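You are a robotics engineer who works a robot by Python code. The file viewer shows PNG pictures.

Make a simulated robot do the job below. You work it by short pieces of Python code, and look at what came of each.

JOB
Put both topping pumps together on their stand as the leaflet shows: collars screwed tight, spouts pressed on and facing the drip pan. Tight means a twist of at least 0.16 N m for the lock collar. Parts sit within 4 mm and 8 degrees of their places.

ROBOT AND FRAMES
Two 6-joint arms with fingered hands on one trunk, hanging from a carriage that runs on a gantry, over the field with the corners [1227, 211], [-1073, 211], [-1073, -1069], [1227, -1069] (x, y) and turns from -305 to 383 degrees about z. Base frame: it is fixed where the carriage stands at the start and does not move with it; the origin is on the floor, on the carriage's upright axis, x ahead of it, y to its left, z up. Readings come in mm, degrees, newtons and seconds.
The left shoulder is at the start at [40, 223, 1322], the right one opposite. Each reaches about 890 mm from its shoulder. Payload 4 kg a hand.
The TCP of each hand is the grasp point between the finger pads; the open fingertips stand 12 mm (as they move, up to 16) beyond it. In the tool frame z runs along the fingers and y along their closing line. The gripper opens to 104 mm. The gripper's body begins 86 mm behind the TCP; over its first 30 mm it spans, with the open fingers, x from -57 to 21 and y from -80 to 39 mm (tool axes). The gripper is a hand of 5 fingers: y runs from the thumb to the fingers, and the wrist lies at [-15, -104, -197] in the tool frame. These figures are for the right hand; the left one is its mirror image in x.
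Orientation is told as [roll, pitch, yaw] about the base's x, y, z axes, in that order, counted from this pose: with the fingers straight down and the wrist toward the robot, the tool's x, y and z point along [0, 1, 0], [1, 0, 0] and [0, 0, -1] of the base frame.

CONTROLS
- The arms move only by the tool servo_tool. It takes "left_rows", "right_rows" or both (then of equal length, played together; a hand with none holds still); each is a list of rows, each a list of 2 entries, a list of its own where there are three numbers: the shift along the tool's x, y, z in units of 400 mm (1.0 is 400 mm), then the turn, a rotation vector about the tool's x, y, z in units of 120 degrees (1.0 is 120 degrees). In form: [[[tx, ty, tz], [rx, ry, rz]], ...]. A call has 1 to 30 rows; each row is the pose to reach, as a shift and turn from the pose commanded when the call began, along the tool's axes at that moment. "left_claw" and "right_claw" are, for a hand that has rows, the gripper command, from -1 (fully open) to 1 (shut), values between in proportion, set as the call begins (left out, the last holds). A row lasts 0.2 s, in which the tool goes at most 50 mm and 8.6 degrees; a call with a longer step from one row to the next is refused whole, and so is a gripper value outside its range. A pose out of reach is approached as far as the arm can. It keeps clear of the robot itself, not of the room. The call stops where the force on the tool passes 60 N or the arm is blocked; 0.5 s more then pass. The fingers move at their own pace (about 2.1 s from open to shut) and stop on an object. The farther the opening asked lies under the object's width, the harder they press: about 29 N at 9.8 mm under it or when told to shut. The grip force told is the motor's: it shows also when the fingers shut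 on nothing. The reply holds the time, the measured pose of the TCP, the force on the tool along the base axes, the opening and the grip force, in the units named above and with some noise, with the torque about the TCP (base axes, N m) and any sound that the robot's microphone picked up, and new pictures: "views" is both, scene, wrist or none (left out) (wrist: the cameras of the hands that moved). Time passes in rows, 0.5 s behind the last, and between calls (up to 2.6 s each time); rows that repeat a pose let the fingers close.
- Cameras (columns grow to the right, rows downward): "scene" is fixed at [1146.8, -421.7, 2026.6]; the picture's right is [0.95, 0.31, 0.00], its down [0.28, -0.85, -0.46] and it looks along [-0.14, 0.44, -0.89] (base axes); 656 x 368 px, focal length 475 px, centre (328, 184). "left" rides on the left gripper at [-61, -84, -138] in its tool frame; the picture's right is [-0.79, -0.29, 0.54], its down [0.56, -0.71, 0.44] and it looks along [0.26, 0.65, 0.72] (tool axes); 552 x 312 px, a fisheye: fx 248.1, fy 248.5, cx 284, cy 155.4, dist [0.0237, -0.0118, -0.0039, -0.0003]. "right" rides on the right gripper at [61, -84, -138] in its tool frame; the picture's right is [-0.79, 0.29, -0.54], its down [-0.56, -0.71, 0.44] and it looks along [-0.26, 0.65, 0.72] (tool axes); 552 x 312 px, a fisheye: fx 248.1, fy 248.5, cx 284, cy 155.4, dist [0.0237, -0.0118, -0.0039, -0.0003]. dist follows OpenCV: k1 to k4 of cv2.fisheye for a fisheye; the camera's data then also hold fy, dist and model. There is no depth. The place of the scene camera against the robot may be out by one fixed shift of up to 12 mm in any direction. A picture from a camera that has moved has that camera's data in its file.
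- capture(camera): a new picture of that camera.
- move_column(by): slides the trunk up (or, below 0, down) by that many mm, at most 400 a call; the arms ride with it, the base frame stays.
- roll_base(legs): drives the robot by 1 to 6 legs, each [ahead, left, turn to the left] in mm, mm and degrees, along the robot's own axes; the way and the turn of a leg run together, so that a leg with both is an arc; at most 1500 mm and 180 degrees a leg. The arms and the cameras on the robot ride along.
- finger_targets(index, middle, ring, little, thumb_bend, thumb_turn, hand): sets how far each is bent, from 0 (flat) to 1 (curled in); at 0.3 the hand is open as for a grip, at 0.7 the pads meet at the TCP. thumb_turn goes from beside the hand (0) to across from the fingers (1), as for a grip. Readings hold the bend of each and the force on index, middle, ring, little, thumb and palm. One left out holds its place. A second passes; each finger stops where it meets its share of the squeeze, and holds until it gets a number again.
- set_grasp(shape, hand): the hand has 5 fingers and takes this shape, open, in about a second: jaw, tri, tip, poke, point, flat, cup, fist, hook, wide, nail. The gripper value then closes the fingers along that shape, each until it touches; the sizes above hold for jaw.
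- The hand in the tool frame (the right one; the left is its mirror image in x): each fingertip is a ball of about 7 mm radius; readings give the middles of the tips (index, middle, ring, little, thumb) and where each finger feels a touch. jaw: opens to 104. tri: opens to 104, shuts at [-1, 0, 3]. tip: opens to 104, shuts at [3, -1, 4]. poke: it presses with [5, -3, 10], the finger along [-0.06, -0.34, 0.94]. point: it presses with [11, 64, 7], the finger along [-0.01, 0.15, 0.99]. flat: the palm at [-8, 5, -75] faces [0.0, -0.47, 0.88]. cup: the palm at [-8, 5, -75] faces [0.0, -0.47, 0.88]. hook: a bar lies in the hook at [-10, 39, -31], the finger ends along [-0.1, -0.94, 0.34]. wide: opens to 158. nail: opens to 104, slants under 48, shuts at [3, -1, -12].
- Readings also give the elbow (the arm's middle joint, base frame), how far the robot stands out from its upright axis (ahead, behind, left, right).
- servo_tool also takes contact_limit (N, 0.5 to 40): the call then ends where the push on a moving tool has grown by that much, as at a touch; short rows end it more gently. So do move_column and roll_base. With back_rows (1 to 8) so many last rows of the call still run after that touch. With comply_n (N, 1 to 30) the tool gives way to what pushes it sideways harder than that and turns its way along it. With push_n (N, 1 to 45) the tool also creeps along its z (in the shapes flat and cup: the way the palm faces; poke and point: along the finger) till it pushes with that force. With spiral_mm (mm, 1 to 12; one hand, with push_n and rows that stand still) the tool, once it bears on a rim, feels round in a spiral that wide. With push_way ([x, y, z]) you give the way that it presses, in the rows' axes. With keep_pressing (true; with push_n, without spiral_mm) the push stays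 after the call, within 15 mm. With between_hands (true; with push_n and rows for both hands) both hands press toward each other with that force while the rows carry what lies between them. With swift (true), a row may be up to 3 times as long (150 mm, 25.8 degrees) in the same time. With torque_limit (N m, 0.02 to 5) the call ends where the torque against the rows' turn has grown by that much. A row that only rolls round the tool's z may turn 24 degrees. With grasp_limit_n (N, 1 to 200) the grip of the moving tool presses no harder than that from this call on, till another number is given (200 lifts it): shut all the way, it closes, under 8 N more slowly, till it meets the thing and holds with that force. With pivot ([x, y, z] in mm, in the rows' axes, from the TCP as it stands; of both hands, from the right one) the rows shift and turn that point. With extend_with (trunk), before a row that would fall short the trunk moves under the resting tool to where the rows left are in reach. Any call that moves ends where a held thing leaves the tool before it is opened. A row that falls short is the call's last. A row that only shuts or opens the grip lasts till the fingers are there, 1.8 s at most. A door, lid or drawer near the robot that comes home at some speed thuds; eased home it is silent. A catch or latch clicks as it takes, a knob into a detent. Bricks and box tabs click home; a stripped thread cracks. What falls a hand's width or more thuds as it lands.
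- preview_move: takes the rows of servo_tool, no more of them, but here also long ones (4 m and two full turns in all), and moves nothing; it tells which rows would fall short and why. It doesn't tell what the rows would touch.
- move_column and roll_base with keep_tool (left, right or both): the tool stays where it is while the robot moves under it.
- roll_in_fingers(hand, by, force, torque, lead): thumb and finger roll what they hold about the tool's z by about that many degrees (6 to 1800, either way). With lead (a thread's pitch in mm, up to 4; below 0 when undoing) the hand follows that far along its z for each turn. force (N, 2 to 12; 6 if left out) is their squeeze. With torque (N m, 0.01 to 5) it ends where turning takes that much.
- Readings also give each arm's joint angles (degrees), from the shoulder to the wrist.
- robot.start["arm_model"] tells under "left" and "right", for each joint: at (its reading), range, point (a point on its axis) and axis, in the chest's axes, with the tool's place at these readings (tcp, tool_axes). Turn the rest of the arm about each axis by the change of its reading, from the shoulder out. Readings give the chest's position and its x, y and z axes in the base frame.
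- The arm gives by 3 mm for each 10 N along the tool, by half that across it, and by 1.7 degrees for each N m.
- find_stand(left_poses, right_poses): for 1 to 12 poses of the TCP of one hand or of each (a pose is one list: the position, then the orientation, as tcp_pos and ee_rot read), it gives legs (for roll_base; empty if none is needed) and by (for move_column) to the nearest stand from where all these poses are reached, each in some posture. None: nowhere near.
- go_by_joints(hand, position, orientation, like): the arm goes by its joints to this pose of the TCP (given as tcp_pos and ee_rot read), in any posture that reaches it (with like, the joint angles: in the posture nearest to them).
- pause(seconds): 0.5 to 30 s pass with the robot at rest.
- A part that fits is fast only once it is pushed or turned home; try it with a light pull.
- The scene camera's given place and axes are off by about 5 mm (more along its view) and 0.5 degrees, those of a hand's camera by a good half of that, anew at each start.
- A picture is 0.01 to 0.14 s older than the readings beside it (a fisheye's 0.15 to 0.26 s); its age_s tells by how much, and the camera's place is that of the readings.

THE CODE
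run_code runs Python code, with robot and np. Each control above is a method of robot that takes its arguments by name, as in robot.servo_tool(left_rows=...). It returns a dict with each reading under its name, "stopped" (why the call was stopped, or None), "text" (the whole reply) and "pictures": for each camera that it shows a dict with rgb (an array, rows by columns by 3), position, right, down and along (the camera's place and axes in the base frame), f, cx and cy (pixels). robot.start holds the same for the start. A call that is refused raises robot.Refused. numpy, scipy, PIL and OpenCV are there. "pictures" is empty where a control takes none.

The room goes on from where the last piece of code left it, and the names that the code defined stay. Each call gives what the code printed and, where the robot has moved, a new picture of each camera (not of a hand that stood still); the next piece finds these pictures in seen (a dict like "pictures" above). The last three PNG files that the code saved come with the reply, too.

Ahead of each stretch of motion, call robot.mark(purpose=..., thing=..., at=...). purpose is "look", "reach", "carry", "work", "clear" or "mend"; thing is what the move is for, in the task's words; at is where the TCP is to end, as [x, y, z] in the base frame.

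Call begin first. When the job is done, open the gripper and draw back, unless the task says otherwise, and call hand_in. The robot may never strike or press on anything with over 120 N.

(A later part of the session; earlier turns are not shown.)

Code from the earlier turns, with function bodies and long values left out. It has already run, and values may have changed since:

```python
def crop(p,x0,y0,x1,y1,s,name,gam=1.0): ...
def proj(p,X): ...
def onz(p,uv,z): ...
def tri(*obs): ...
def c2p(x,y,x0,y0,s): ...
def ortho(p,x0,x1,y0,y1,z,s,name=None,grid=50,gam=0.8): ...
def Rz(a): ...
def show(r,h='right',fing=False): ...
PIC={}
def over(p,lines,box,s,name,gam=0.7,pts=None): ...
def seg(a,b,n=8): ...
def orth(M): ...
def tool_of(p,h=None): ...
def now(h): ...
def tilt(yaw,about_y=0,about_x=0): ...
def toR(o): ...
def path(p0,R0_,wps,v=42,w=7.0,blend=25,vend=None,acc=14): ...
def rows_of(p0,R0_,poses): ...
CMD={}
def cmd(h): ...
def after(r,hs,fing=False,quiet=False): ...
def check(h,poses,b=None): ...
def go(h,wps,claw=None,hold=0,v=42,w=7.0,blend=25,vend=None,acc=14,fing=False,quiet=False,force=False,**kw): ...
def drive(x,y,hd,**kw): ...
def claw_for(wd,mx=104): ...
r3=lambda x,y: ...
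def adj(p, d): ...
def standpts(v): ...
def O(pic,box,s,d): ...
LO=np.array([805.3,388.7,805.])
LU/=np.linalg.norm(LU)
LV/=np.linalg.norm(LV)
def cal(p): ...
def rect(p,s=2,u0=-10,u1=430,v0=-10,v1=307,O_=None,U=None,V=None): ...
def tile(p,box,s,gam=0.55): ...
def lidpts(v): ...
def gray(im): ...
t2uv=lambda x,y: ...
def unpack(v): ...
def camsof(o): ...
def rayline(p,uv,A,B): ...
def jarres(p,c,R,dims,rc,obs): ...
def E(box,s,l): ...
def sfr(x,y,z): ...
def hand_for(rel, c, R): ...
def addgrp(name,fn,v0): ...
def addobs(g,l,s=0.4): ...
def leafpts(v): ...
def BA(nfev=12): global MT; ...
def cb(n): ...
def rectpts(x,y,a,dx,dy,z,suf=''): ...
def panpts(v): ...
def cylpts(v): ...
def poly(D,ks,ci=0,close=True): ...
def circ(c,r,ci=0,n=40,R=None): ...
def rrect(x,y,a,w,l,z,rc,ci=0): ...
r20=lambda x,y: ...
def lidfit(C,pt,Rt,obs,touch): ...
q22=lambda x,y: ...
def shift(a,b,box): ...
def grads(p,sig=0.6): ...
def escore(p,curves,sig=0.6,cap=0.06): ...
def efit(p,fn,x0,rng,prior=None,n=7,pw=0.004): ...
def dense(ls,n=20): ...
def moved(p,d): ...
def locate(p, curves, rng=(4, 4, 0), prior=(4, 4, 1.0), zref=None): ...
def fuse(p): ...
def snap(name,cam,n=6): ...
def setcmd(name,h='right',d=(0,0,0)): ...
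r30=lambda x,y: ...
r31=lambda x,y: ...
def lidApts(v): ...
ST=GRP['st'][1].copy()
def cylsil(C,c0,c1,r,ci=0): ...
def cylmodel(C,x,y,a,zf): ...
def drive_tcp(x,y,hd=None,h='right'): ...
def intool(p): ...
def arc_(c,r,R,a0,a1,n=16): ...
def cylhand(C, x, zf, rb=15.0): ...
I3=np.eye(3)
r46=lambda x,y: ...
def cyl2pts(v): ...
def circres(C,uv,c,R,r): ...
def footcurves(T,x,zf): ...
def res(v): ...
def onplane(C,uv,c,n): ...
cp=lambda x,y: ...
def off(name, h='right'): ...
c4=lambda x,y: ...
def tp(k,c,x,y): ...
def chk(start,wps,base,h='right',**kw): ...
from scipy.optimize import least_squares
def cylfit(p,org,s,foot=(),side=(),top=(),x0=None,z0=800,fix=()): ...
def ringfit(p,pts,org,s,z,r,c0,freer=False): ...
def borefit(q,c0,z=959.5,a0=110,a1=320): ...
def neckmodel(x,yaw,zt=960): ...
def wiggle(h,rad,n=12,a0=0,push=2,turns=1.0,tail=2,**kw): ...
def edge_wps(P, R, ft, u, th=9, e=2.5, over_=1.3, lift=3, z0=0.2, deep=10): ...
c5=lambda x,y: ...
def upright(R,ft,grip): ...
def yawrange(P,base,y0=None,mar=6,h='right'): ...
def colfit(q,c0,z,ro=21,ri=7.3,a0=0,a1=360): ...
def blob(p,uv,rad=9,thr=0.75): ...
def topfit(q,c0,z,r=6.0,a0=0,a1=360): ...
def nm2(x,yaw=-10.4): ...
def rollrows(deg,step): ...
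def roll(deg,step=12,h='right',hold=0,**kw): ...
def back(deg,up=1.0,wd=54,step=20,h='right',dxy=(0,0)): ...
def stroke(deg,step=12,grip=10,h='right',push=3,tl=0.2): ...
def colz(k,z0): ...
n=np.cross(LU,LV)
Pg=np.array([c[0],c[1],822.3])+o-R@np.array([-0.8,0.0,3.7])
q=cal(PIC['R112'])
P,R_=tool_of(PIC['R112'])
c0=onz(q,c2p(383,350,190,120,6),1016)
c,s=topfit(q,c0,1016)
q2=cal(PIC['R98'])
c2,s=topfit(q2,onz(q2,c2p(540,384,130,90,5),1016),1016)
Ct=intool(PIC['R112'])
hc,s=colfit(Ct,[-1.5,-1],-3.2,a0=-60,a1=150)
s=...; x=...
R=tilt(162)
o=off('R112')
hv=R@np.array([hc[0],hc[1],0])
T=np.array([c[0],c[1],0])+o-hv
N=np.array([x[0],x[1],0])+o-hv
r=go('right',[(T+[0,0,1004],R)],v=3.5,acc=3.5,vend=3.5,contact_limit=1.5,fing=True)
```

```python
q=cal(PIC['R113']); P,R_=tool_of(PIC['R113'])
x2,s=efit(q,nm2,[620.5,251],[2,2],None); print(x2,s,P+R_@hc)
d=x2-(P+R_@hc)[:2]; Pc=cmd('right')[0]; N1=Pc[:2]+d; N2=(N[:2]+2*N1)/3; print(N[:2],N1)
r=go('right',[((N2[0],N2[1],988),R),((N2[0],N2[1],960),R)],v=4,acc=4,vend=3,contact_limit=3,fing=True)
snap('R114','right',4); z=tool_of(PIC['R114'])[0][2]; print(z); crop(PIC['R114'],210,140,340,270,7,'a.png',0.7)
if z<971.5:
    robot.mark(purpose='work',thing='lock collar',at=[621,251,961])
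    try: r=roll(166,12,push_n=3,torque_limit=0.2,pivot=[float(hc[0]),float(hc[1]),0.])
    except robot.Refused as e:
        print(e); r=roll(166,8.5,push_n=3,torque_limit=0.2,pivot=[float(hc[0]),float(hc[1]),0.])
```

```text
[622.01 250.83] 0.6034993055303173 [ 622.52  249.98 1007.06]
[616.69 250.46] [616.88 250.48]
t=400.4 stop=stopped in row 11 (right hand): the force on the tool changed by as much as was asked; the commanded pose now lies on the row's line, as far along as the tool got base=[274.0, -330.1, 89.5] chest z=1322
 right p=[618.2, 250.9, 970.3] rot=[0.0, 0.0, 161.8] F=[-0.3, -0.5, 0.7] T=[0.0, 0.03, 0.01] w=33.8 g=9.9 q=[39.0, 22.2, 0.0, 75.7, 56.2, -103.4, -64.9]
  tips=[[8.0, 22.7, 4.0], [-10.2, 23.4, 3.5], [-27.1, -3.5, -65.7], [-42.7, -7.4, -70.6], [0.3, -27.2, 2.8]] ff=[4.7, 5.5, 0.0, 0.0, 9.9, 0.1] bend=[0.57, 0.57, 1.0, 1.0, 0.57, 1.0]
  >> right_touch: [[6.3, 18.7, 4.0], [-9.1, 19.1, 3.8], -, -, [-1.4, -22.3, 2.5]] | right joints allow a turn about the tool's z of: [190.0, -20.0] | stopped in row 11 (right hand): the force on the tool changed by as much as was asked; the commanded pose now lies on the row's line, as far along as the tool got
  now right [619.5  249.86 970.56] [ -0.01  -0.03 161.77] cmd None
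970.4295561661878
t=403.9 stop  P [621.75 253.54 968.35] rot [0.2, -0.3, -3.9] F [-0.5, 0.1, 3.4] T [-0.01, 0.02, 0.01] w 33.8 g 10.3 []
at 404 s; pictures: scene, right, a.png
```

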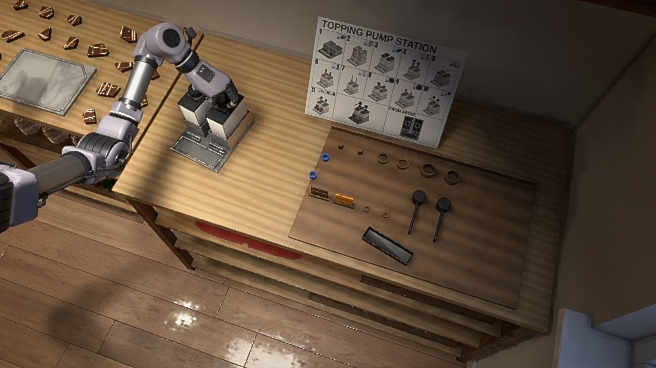

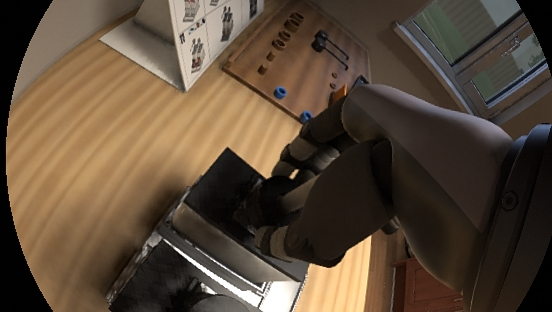

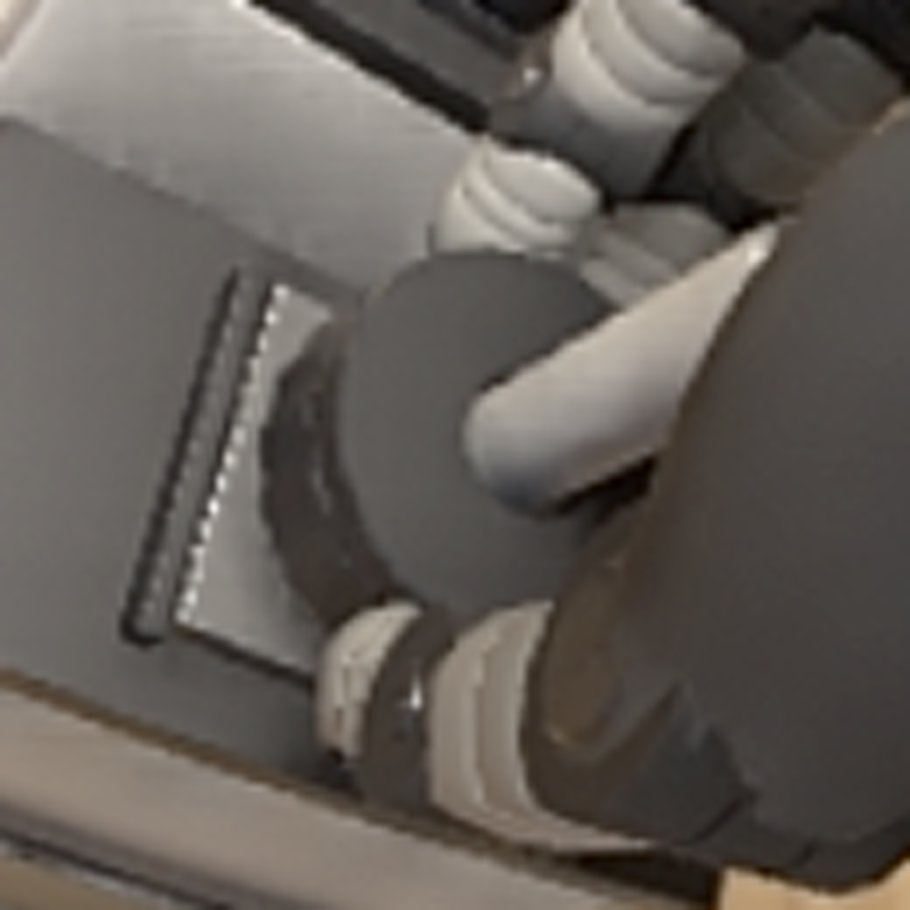

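```python
r=back(168,up=1.8,dxy=(-1.6,-0.3)); r=stroke(168,step=13)
for i,st in enumerate([13,13,10,9]):
    if r['stopped']: break
    r=back(168,up=1.8); r=stroke(168,step=st)
print(r['stopped'])
snap('R115','right',4); crop(PIC['R115'],190,120,350,280,6,'a.png',0.55)
```

```text
back: stop None P [623.0, 250.8, 969.0] rot [-0.2, 0.0, 164.2] F [0.7, -0.3, 0.6] w 54.5
  grip: w 35.6 g 9.3 F [-0.5, 0.7, -1.1] touch ['right_touch: [[6.7, 19.8, 3.4], [-8.6, 19.4, 4.4], -, -, [0.5, -21.1, 3.3]]']
t=411.6 stop  P [621.8  251.31 966.36] rot [0.3, -0.3, -4.4] F [-0.2, -0.5, 2.9] T [0.0, -0.04, 0.05] w 35.1 g 10.3 []
  back: stop None P [621.7, 252.5, 968.5] rot [0.1, -0.2, 164.1] F [0.4, 0.3, -0.6] w 54.1
  grip: w 35.5 g 10.0 F [0.2, 0.0, -0.1] touch ['right_touch: [[6.4, 19.1, 4.0], [-9.7, 20.0, 3.9], -, -, [-0.8, -21.6, 3.0]]']
t=419.3 stop  P [622.73 252.53 965.89] rot [0.4, -0.5, -4.0] F [2.2, 1.8, 2.5] T [0.02, -0.03, 0.03] w 35.5 g 10.1 []
  back: stop None P [619.7, 251.2, 965.6] rot [-0.1, -0.1, 164.0] F [-0.5, -0.1, 0.1] w 53.5
  grip: w 36.4 g 10.3 F [2.1, 0.4, -0.4] touch ['right_touch: [[6.5, 20.3, 4.6], [-7.3, 17.5, 3.8], -, -, [-0.1, -21.0, 2.8]]']
t=427.0 stop  P [621.17 251.12 964.79] rot [0.1, -0.2, -4.3] F [-0.3, -2.1, 3.1] T [0.01, -0.01, 0.04] w 32.8 g 10.4 []
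  back: stop None P [621.4, 251.2, 965.8] rot [0.0, 0.3, 163.8] F [-0.6, -0.5, -0.2] w 55.3
  grip: w 34.8 g 9.6 F [0.3, 0.3, 0.4] touch ['right_touch: [[5.7, 19.4, 4.3], [-9.5, 18.6, 4.0], -, -, [-1.0, -21.7, 2.9]]']
t=435.3 stop  P [621.31 252.7  963.32] rot [0.4, -0.4, -4.1] F [1.7, 0.2, 3.7] T [-0.02, -0.03, 0.03] w 34.0 g 10.2 []
  back: stop None P [622.5, 251.5, 963.4] rot [-0.1, 0.2, 164.2] F [0.3, -0.1, -0.4] w 53.8
  grip: w 33.4 g 7.0 F [0.4, 0.1, 0.2] touch ['right_touch: [[6.8, 19.0, 4.1], [-7.7, 17.0, 4.4], -, -, [0.3, -22.4, 2.9]]']
t=443.0 stop stopped in row 11 (right hand): the torque grew by the amount asked; the commanded pose is P [620.89 251.09 962.3 ] rot [0.0, -0.3, 82.5] F [1.8, -0.8, 1.3] T [0.03, 0.0, 0.21] w 33.5 g 10.1 []
stopped in row 11 (right hand): the torque grew by the amount asked; the commanded pose is now the measured one
at 443 s; pictures: scene, right, a.png
```

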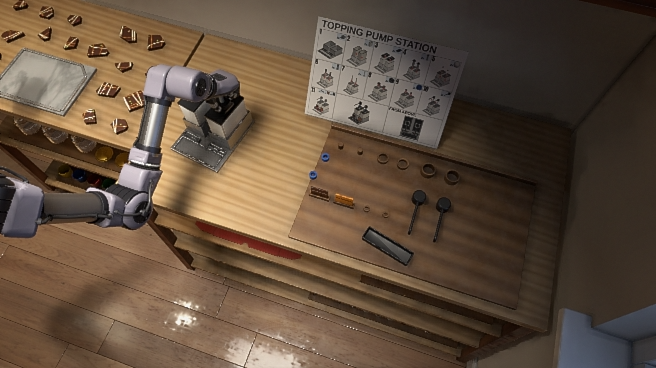

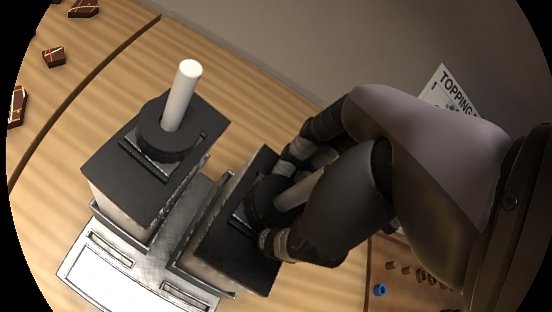

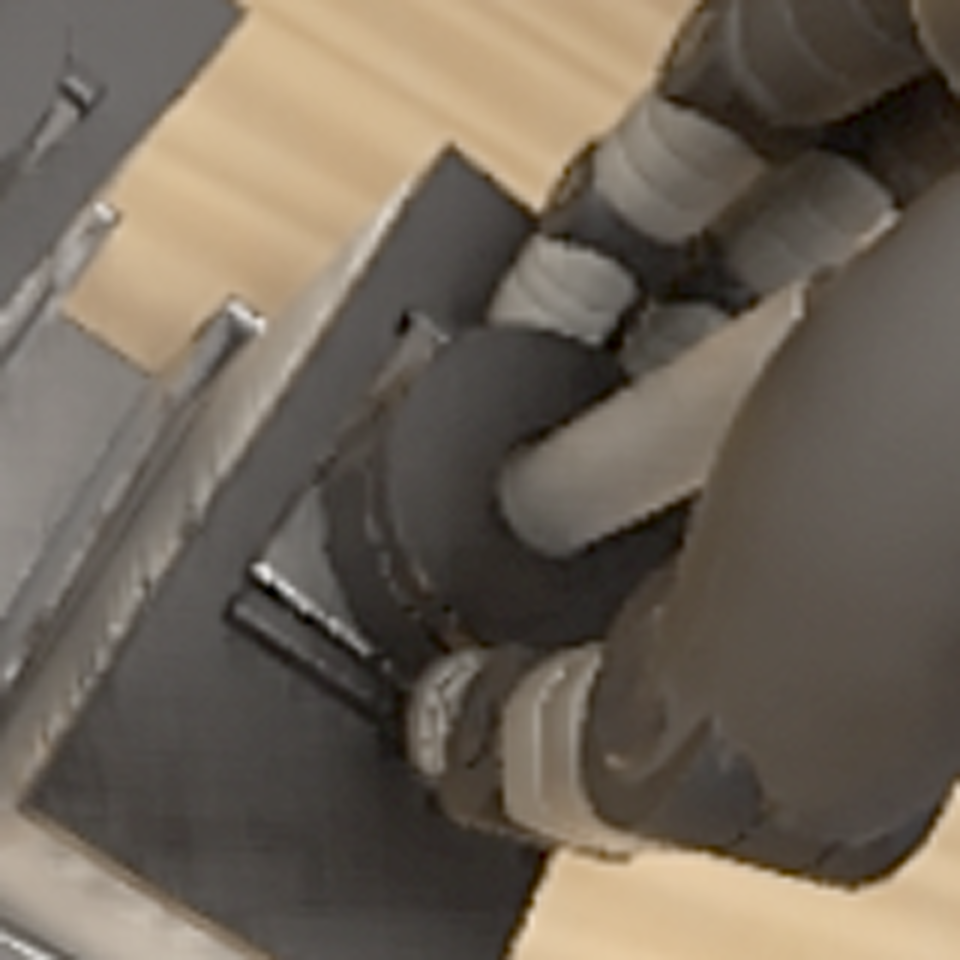

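```python
r=roll(12,1.5,torque_limit=0.07)
r=robot.servo_tool(right_rows=[[[0,0,0],[0,0,0]]]*2); show(r,fing=True)
snap('R116','right',6)
q=cal(PIC['R116']); ortho(q,480,680,110,340,940.5,4.5,'a.png',10,0.6)
def lidfit(q,x0,sides=(0,1,2,3),z=940.5):
    def fn(x):
        c=np.array([x[0],x[1],z]); k=lambda u,v:c+Rz(x[2])@[u*28.55,v*54.65,0]
        S_=[seg(k(-1,-1),k(1,-1),14),seg(k(1,-1),k(1,1),24),seg(k(1,1),k(-1,1),14),seg(k(-1,1),k(-1,-1),24)]
        return [S_[i] for i in sides]
    x,s=efit(q,fn,x0,[3,3,3],None,n=7); return x,s
def tost(x): return Rz(-ST[2])@(np.array([x[0],x[1],0])-[ST[0],ST[1],0])
x,s=lidfit(q,[533,266,-11]); print('lid A',x,s,tost(x))
x,s=lidfit(q,[622,251,-11],(0,3)); print('lid B',x,s,tost(x)); print(ST)
```

```text
t=444.1 stop stopped in row 4 (right hand): the torque grew by the amount asked; the commanded pose is  P [620.3  251.09 962.81] rot [0.0, -0.2, 81.2] F [2.8, 1.0, 0.1] T [0.01, 0.0, 0.23] w 33.0 g 10.3 []
t=444.5 stop=None base=[274.0, -330.1, 89.5] chest z=1323
 right p=[620.2, 250.7, 963.2] rot=[0.0, -0.2, 81.2] F=[2.7, -0.5, 0.3] T=[0.03, -0.02, 0.21] w=33.0 g=9.8 q=[22.5, 9.8, 0.0, 98.6, 4.3, -84.2, 8.9]
  tips=[[7.4, 22.9, 4.8], [-9.6, 22.1, 3.7], [-27.0, -4.4, -65.8], [-43.9, -7.3, -69.2], [-0.2, -26.4, 3.0]] ff=[6.9, 3.3, 0.0, 0.0, 10.1, 0.0] bend=[0.57, 0.59, 1.0, 1.0, 0.57, 1.0]
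  >> left_mean force: [0.31, -0.03, -0.52] | right_mean force: [2.7, 0.76, 0.51] | right_touch: [[6.8, 18.4, 3.8], [-8.6, 17.0, 4.2], -, -, [1.0, -21.3, 3.4]] | right joints allow a turn about the tool's z of: [110.0, -110.0]
lid A [529.63 264.46 -12.8 ] 0.5059490181099157 [-47.82  -2.11   0.  ]
lid B [618.06 248.62 -13.13] 0.625443441018041 [42.01 -2.58  0.  ]
[577.11 258.36  -9.85  92.08  66.97 118.8  866.84 816.27 166.81 138.69  62.89]
at 445 s; pictures: scene, a.png
```

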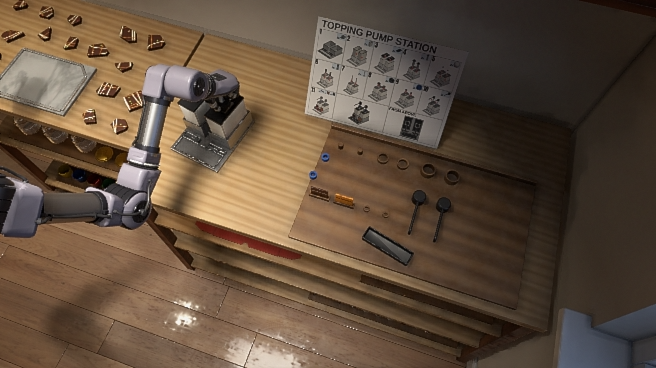

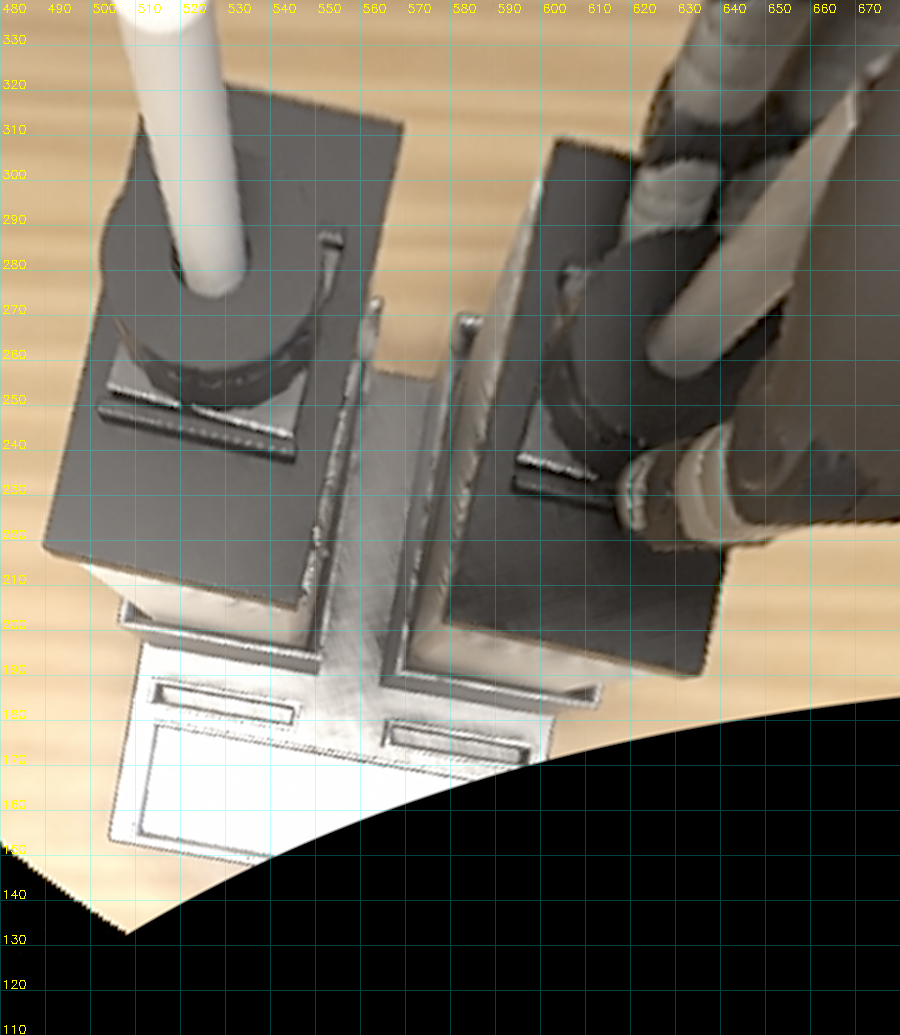

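```python
def stlines(x):
    f=lambda a,b,z:np.array([x[0],x[1],0])+Rz(x[2])@[a,b,z]
    w2=ST[4]/2; l2=ST[5]/2; zt=ST[6]; zp=ST[7]; pw=ST[8]/2; L=[]
    for cx in (-46.04,46.04): L+=[seg(f(cx-w2,-l2,zt),f(cx+w2,-l2,zt),14)]
    L+=[seg(f(-46.04+w2,-l2,zt),f(-46.04+w2,l2,zt),20),seg(f(46.04-w2,-l2,zt),f(46.04-w2,l2,zt),20),seg(f(-pw,-ST[9],zp),f(-pw,-65,zp),14),seg(f(-pw,-ST[9],zp),f(-30,-ST[9],zp),14)]
    return L
q=cal(PIC['R116']); over(q,stlines(ST[:3]),(40,130,260,312),5,'a.png',0.8)
S=snap('S116','scene',6)
q2=cal(PIC['R112']); over(q2,stlines(ST[:3]),(90,100,290,280),5,'b.png',0.8)
```

```text
at 445 s; pictures: a.png, b.png
```

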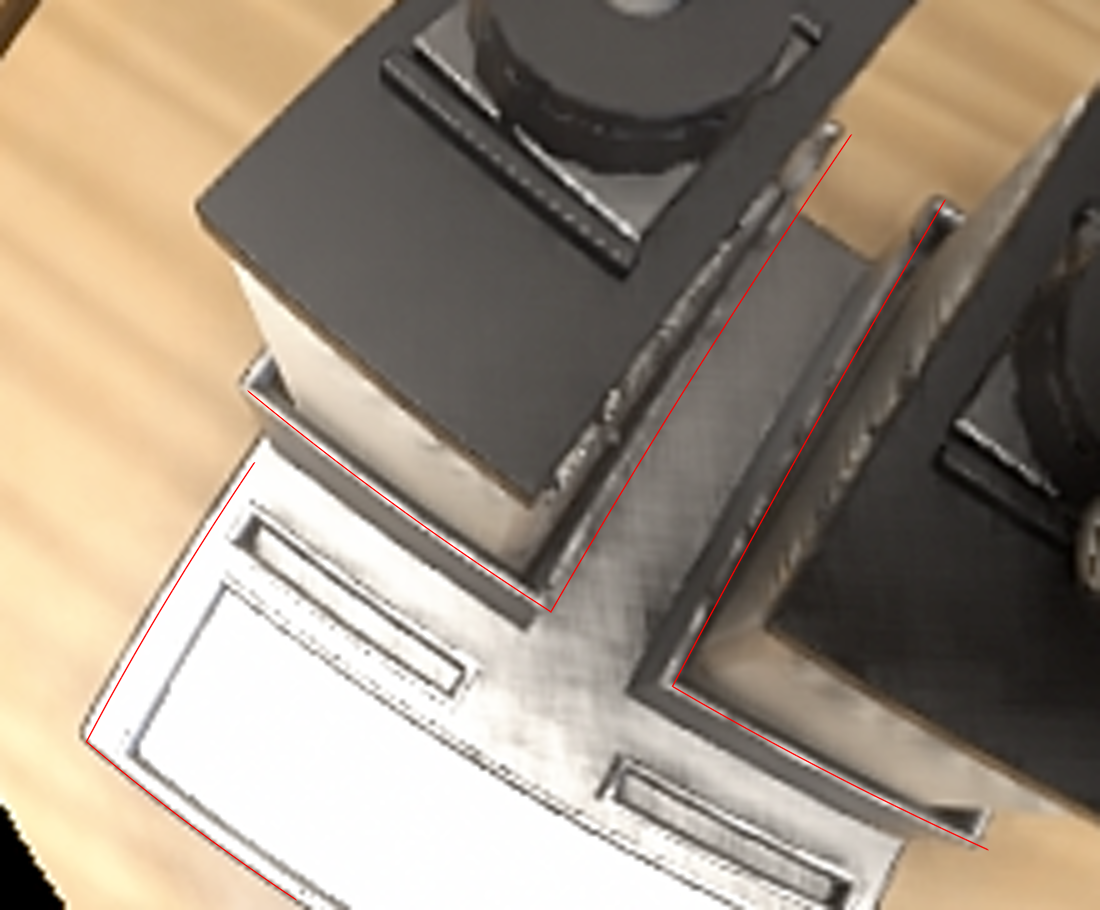

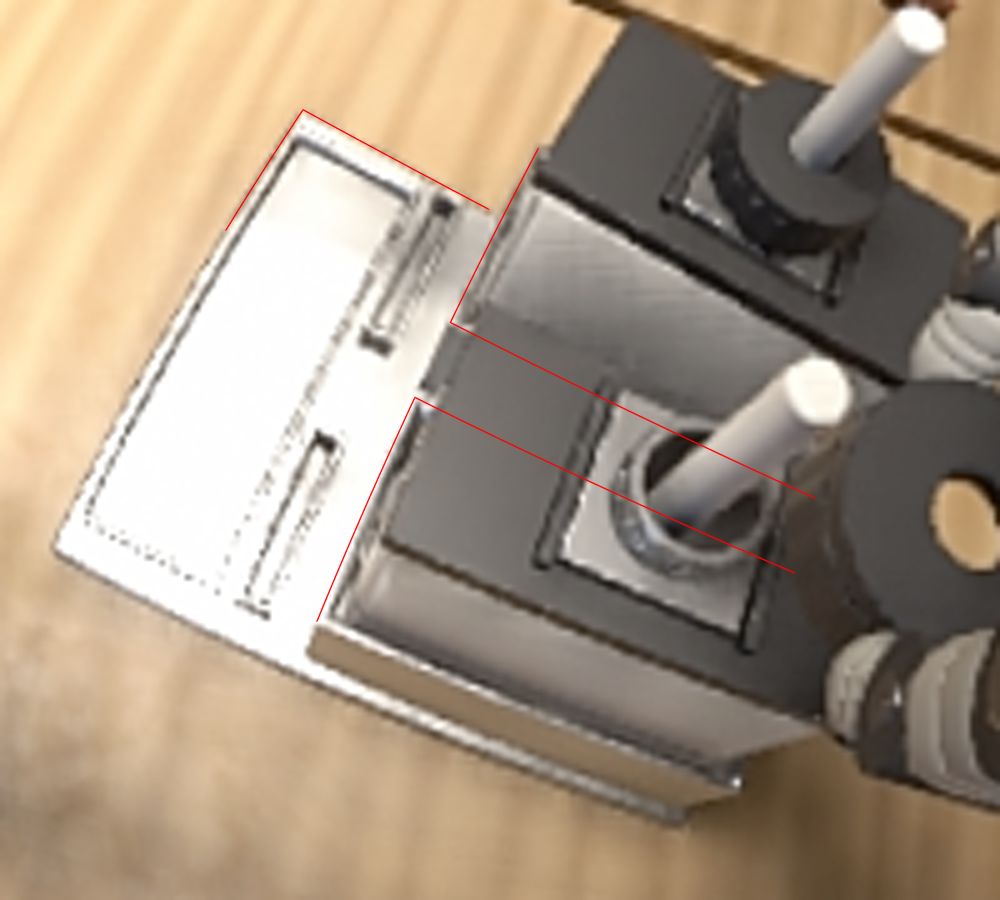

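```python
P,R=tool_of(PIC['R116']); CMD['right']=(P.copy(),R.copy())
robot.mark(purpose='clear',thing='lock collar',at=[680,250,1050])
R2=Rz(3.5)@R; P2=P+[1.8,0.8,0]
r=go('right',[(P2,R2)],v=3,w=2,acc=3,quiet=True); print(r['right_contact_force'],r['right_wrist_torque'])
r=go('right',[],claw=claw_for(50),hold=2,quiet=True)
r=go('right',[(P2+[0,0,72],[0,0,88]),((690,245,1050),96)],v=32,hold=1,quiet=True)
snap('R117','right',5); crop(PIC['R117'],70,80,310,312,4,'a.png',0.7)
B=(385,-345,90,1322)
chk(((923,249,826),95),[((923,249,880),None),((800,250,1020),108),((600,262,1052),120),((533,265,1030),120),((533,265,977),120)],B)
chk(((910,183,826),92),[((910,183,880),None),((780,230,1020),108),((650,255,1052),115),((621,251,1030),115)],B)
robot.mark(purpose='reach',thing='blue collar',at=[923,249,826])
r=drive(385,-345,90)
r=go('right',[((890,246,950),95),((922,247,878),95)],claw=claw_for(38),hold=2,fing=True)
snap('R118','right',6); crop(PIC['R118'],170,150,330,312,6,'b.png',0.6)
```

```text
[0.7, -1.4, 0.8] [-0.02, 0.0, 0.15]
base [ 385 -345   90] err 0.0 margin 12 q2 -11..33 step 9 rows 17
base [ 385 -345   90] err 0.0 margin 15 q2 2..39 step 7 rows 13
t=450.4 stop=None base=[383.6, -345.7, 89.9] chest z=1322
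 right p=[795.8, 231.1, 1051.0] rot=[-0.3, 0.1, 95.4] F=[0.5, 0.7, 0.3] T=[0.03, 0.01, -0.04] w=49.5 g=0.1 q=[28.9, 29.0, 0.0, 101.6, 31.9, -92.1, 1.3]
t=452.4 stop=None base=[384.1, -345.8, 89.9] chest z=1322
 right p=[923.3, 245.9, 878.1] rot=[0.1, 0.0, 95.0] F=[0.1, -0.3, 0.4] T=[0.0, 0.0, 0.01] w=36.6 g=0.0 q=[28.9, 33.4, 0.0, 63.0, 42.4, -60.8, -22.4]
  tips=[[8.4, 25.5, 4.5], [-10.5, 25.8, 4.2], [-26.0, -7.2, -56.2], [-42.0, -9.8, -61.9], [0.6, -26.7, 3.1]] ff=[0.0, 0.0, 0.0, 0.1, 0.0, 0.1] bend=[0.55, 0.55, 0.95, 0.96, 0.56, 1.0]
  >> left_mean force: [-0.03, -0.44, -0.24] | right_mean force: [-0.17, -0.01, -0.39] | right joints allow a turn about the tool's z of: [110.0, -30.0]
  now right [921.53 245.88 876.99] [ 0.13 -0.09 94.99] cmd [922. 247. 878.]
at 452 s; pictures: scene, right, left, a.png, b.png
```

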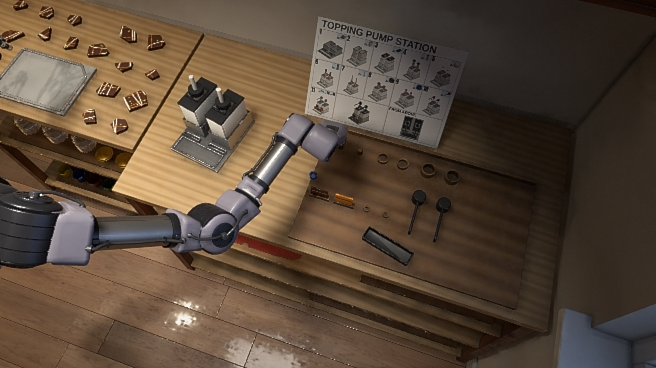

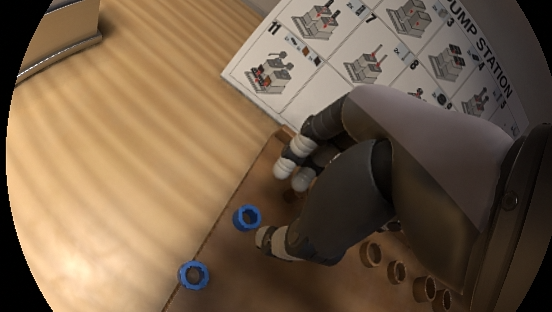

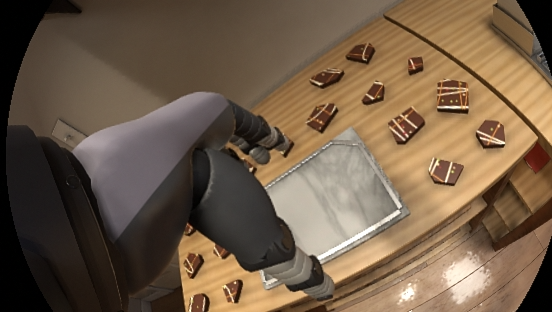

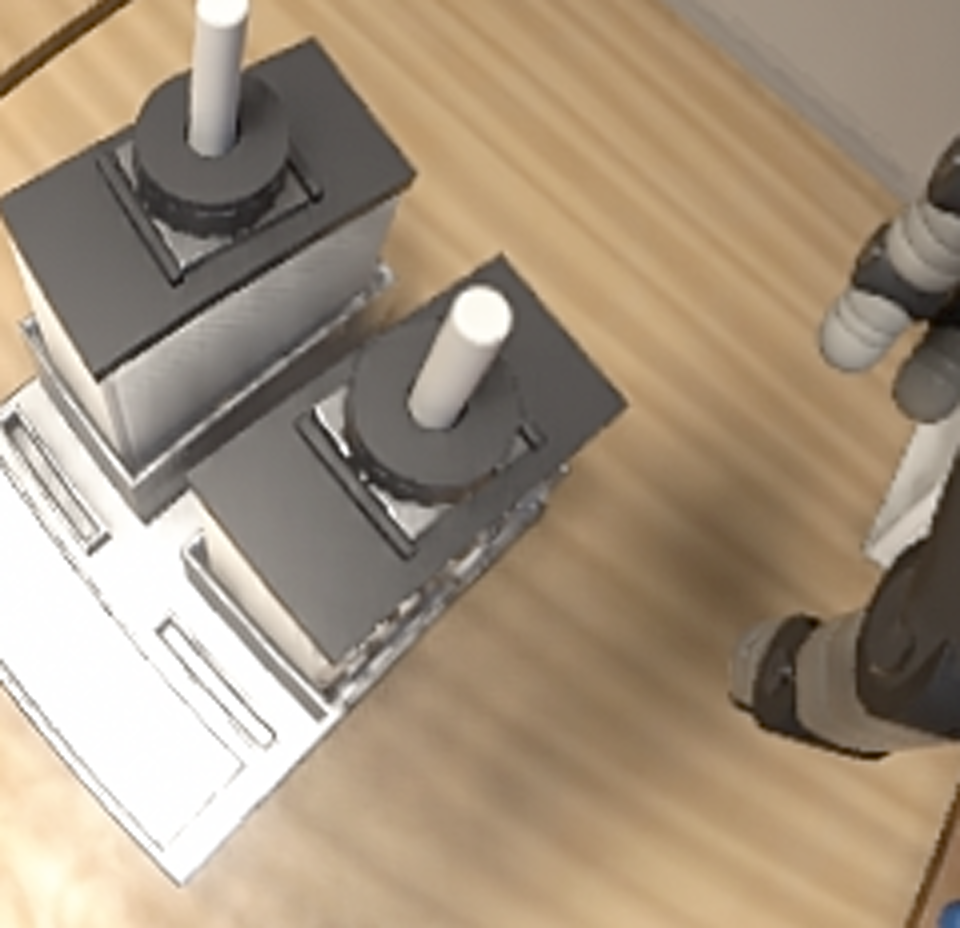

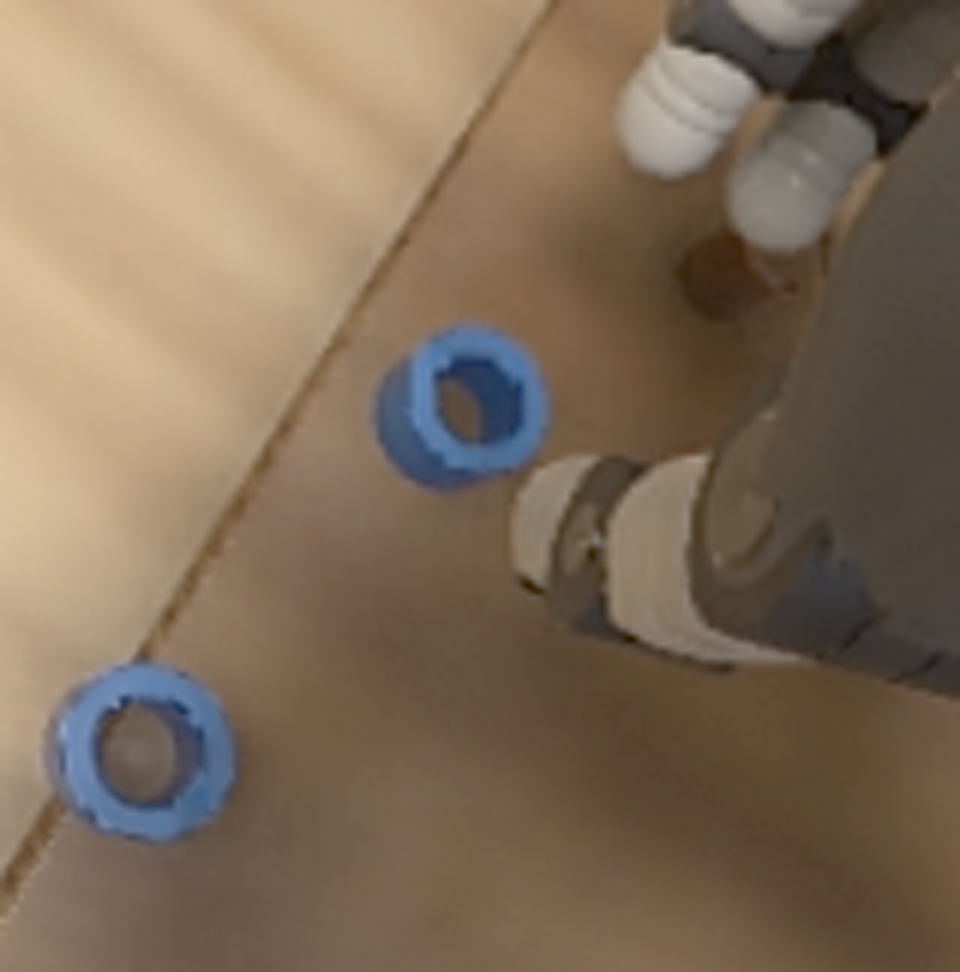

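```python
q=cal(PIC['R118'])
xs=cylfit(q,(170,150),6,[(374,415),(383,385),(385,455),(415,483),(450,492)],[],[(472,323),(520,340),(548,395),(540,445),(490,476),(440,462),(410,405),(425,345)],[923,248,11.2,17],z0=812)
obs=[[],[]]
for k in ['R88','R94','R95','R99','R100','R80','R118']:
    qq=cal(PIC[k])
    for i,c0 in enumerate([(923.5,248.5),(909.5,182.7)]):
        uv=proj(qq,np.array([[c0[0],c0[1],829.]]))[0]
        if np.hypot(uv[0]-284,uv[1]-155)<255 and 14<uv[1]<298:
            c,s=colfit(qq,c0,829,11.2,7); obs[i].append((qq,proj(qq,c[None])[0]))
BL=[tri(*o_) for o_ in obs]; print([(X,np.round(e,1)) for X,e in BL])
c,s=colfit(q,BL[0][0],BL[0][0][2],11.2,7); cb2,s=colfit(q,BL[1][0],BL[0][0][2],11.2,7); print(c,cb2)
ringfit(q,[(435,385),(465,355),(510,372),(525,410),(488,446),(448,425)],(170,150),6,c[2],7,c,True)
R=tilt(95); o=off('R118'); Pg=np.array([c[0],c[1],823])+o-R@np.array([-1.2,0.3,3.9]); print(Pg,o)
assert np.linalg.norm(c[:2]-[923.5,248.5])<4
robot.mark(purpose='reach',thing='blue collar',at=list(Pg))
r=go('right',[(Pg+[0,0,28],R),(Pg,R)],v=22,vend=5,quiet=True)
r=go('right',[],claw=1,hold=4,grasp_limit_n=7,fing=True)
snap('R119','right',4); crop(PIC['R119'],230,150,330,250,9,'a.png',0.6)
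```

```text
fit [921.96 250.03  11.39  12.82] res [ 0.1 -0.5  0.3  0.  -0.2  0.1  0.5 -0.2 -0.2 -0.1  0.5 -0.1 -0.1]
[(array([920.9 , 249.22, 826.33]), array([0.6, 0.5, 0.4, 0.5, 1.2, 0.9, 0.4])), (array([905.72, 182.22, 825.84]), array([0.4, 0.9, 0.9, 0.4]))]
[921.32 249.18 826.33] [905.96 181.89 826.33]
ring [921.54 249.21   6.92] [ 0.3 -0.1 -0.2  0.3 -0.1 -0.2]
[919.73 249.89 827.36] [-0.42  1.11  0.46]
t=455.5 stop=None base=[384.1, -345.8, 89.9] chest z=1322
 right p=[920.5, 250.8, 826.4] rot=[0.1, 0.0, 95.0] F=[-0.1, -0.3, 0.3] T=[0.01, -0.01, -0.01] w=14.6 g=5.0 q=[32.5, 30.0, 0.0, 50.5, 42.5, -53.6, -29.7]
  tips=[[6.0, 11.7, 3.9], [-9.9, 10.6, 3.4], [-25.9, -7.0, -60.2], [-41.9, -10.5, -65.7], [-0.3, -18.0, 2.6]] ff=[3.2, 2.1, 0.1, 0.1, 5.3, 0.0] bend=[0.66, 0.67, 0.99, 0.99, 0.62, 1.0]
  >> left_mean force: [0.06, 0.19, 0.02] | right_mean force: [-0.06, -0.05, 0.18] | right_touch: [[2.6, 8.3, 4.5], [-6.5, 6.8, 2.7], -, -, [-0.9, -11.9, 2.4]] | right joints allow a turn about the tool's z of: [90.0, -10.0]
  now right [919.79 250.04 826.5 ] [ 0.13 -0.16 95.08] cmd [919.73 249.89 827.36]
at 456 s; pictures: scene, right, a.png
```

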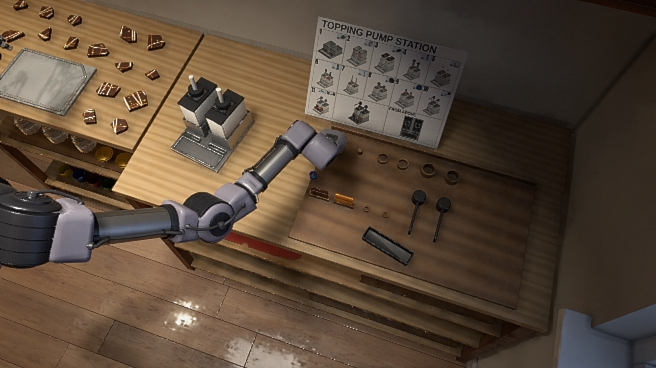

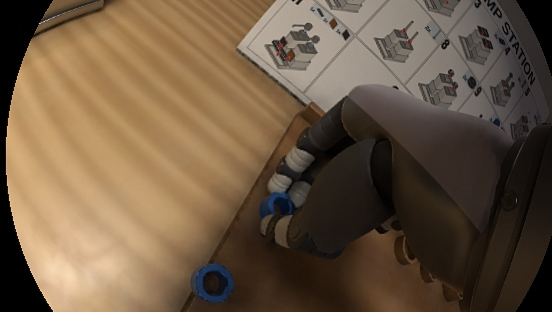

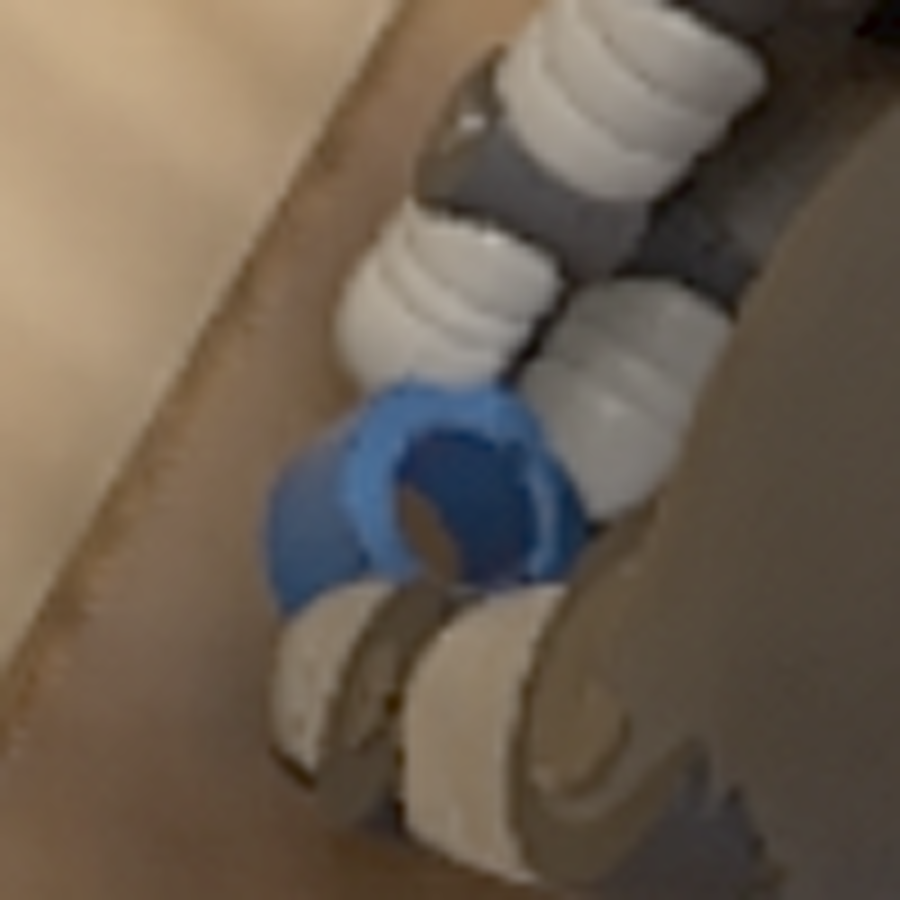

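```python
P=cmd('right')[0]
robot.mark(purpose='carry',thing='blue collar',at=[532,265,978])
r=go('right',[(P+[0,0,45],None),((800,250,1025),108),((690,258,1056),115),((580,268,1054),120),((552,271,1043),120)],acc=10,hold=2,fing=True,vend=6)
snap('R120','right',6); crop(PIC['R120'],200,140,330,260,7,'a.png',0.7)
```

```text
t=459.5 stop=None base=[384.1, -345.8, 89.9] chest z=1322
 right p=[551.4, 272.3, 1041.6] rot=[0.1, -0.2, 120.0] F=[0.1, 0.2, 0.2] T=[0.02, -0.02, 0.03] w=12.9 g=6.4 q=[37.5, -8.0, 0.0, 94.6, 9.7, -98.5, -22.7]
  tips=[[6.4, 11.2, 5.1], [-10.4, 10.9, 4.0], [-27.3, -4.0, -65.5], [-43.6, -7.6, -70.0], [-0.3, -18.0, 2.6]] ff=[4.6, 3.5, 0.1, 0.0, 7.3, 0.1] bend=[0.66, 0.67, 1.0, 1.0, 0.62, 1.0]
  >> left_mean force: [-0.06, -0.34, 0.02] | right_mean force: [0.11, 0.06, 0.12] | right_touch: [[4.5, 8.1, 4.1], [-6.9, 7.6, 3.6], -, -, [-0.5, -11.9, 3.4]] | right joints allow a turn about the tool's z of: [30.0, -60.0]
  now right [ 552.    272.62 1043.13] [  0.02  -0.24 119.98] cmd [ 552.  271. 1043.]
at 460 s; pictures: scene, right, a.png
```

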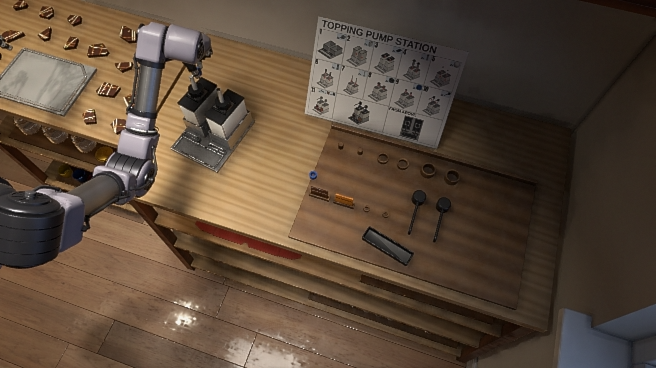

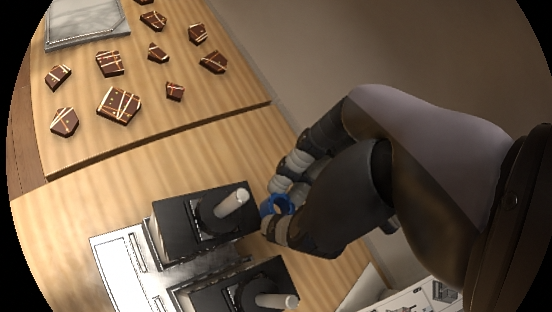

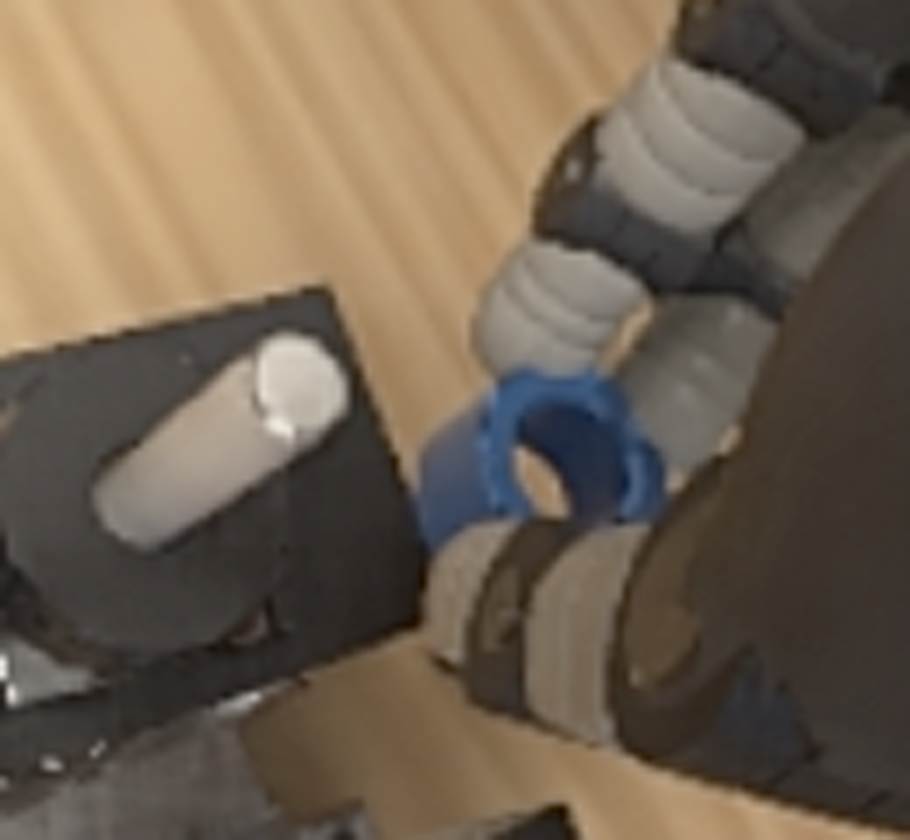

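```python
def stemtop(k,uv,z=1015.5):
    q=cal(PIC[k]); c0=onz(q,uv,z); c,s=topfit(q,c0,z,5.8); return (c+c0)/2,(q,proj(q,((c+c0)/2)[None])[0])
sA,oA=stemtop('R120',c2p(302,385,200,140,7)); s2,o2=stemtop('R116',(190,68)); s3,o3=stemtop('R112',(273.5,106)); print(sA,s2,s3,tri(oA,o2,o3))
Ct=intool(PIC['R120'])
ti=ringfit(Ct,[(513,435),(530,405),(565,398),(605,425),(624,470),(618,510)],(200,140),7,0.6,7,[-1,-1],True)
to=ringfit(Ct,[(478,440),(490,400),(520,372),(600,375),(650,445),(667,490),(485,495)],(200,140),7,0.6,11.2,[-1,-1],True)
U=lambda q_:c2p(q_[0],q_[1],200,140,7)
s_=least_squares(lambda x:[circres(Ct,U(q_),np.array([x[0],x[1],14.4]),I3,11.2) for q_ in [(418,490),(424,455),(425,535)]]+[circres(Ct,U(q_),np.array([x[0],x[1],14.4]),I3,7) for q_ in [(520,447),(550,470),(568,510)]],[-1,-1]); print('bottom',s_.x,np.round(s_.fun,1))
```

```text
[ 532.05  266.19 1015.5 ] [ 531.04  264.83 1015.5 ] [ 531.98  264.55 1015.5 ] (array([ 531.54,  265.28, 1015.39]), [0.9926087801118622, 0.5960353731947599, 0.5946978196392999])
ring [-1.04 -1.92  6.75] [-0.2  0.2  0.1 -0.1 -0.1  0.2]
ring [-1.69 -2.06 10.83] [-0.1  0.  -0.   0.3 -0.6  0.4 -0. ]
bottom [-2.87 -1.77] [-0.1  0.  -0.   0.1 -0.1 -0. ]
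at 460 s; pictures: none, as the robot has not moved
```

```python
hb=np.array([-2.0,-1.9,14.4]); R=tilt(120); o=off('R120'); hv=R@np.array([hb[0],hb[1],0]); T=np.array([sA[0],sA[1],0])+o-hv; print(T,o)
robot.mark(purpose='carry',thing='blue collar',at=list(T+[0,0,978]))
r=go('right',[(T+[0,0,1041],R),(T+[0,0,1036],R)],v=12,acc=8,vend=4,blend=2,quiet=True)
r=go('right',[(T+[0,0,1012],R)],v=3,acc=3,vend=3,contact_limit=1.5,fing=True)
snap('R121','right',4); crop(PIC['R121'],220,150,330,260,8,'a.png',0.7)
```

```text
[529.67 265.38   0.64] [ 0.3  -1.46  0.64]
t=462.8 stop=None base=[384.1, -345.8, 89.9] chest z=1322
 right p=[530.5, 267.5, 1012.1] rot=[0.1, -0.2, 120.0] F=[-0.1, -0.8, -0.8] T=[-0.01, 0.0, 0.02] w=12.9 g=6.5 q=[34.2, -11.5, 0.0, 93.5, 6.1, -94.4, -24.1]
  tips=[[6.4, 11.2, 5.1], [-10.4, 10.9, 4.0], [-27.3, -4.0, -65.5], [-43.6, -7.6, -70.0], [-0.3, -18.0, 2.6]] ff=[4.7, 3.5, 0.0, 0.0, 7.3, 0.1] bend=[0.66, 0.67, 1.0, 1.0, 0.62, 1.0]
  >> right_touch: [[3.7, 7.4, 4.0], [-7.3, 5.9, 3.8], -, -, [0.6, -11.0, 2.5]] | right joints allow a turn about the tool's z of: [10.0, -70.0]
  now right [ 529.21  266.7  1012.98] [  0.12  -0.14 120.03] cmd [ 529.67  265.38 1012.64]
at 463 s; pictures: scene, right, a.png
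```

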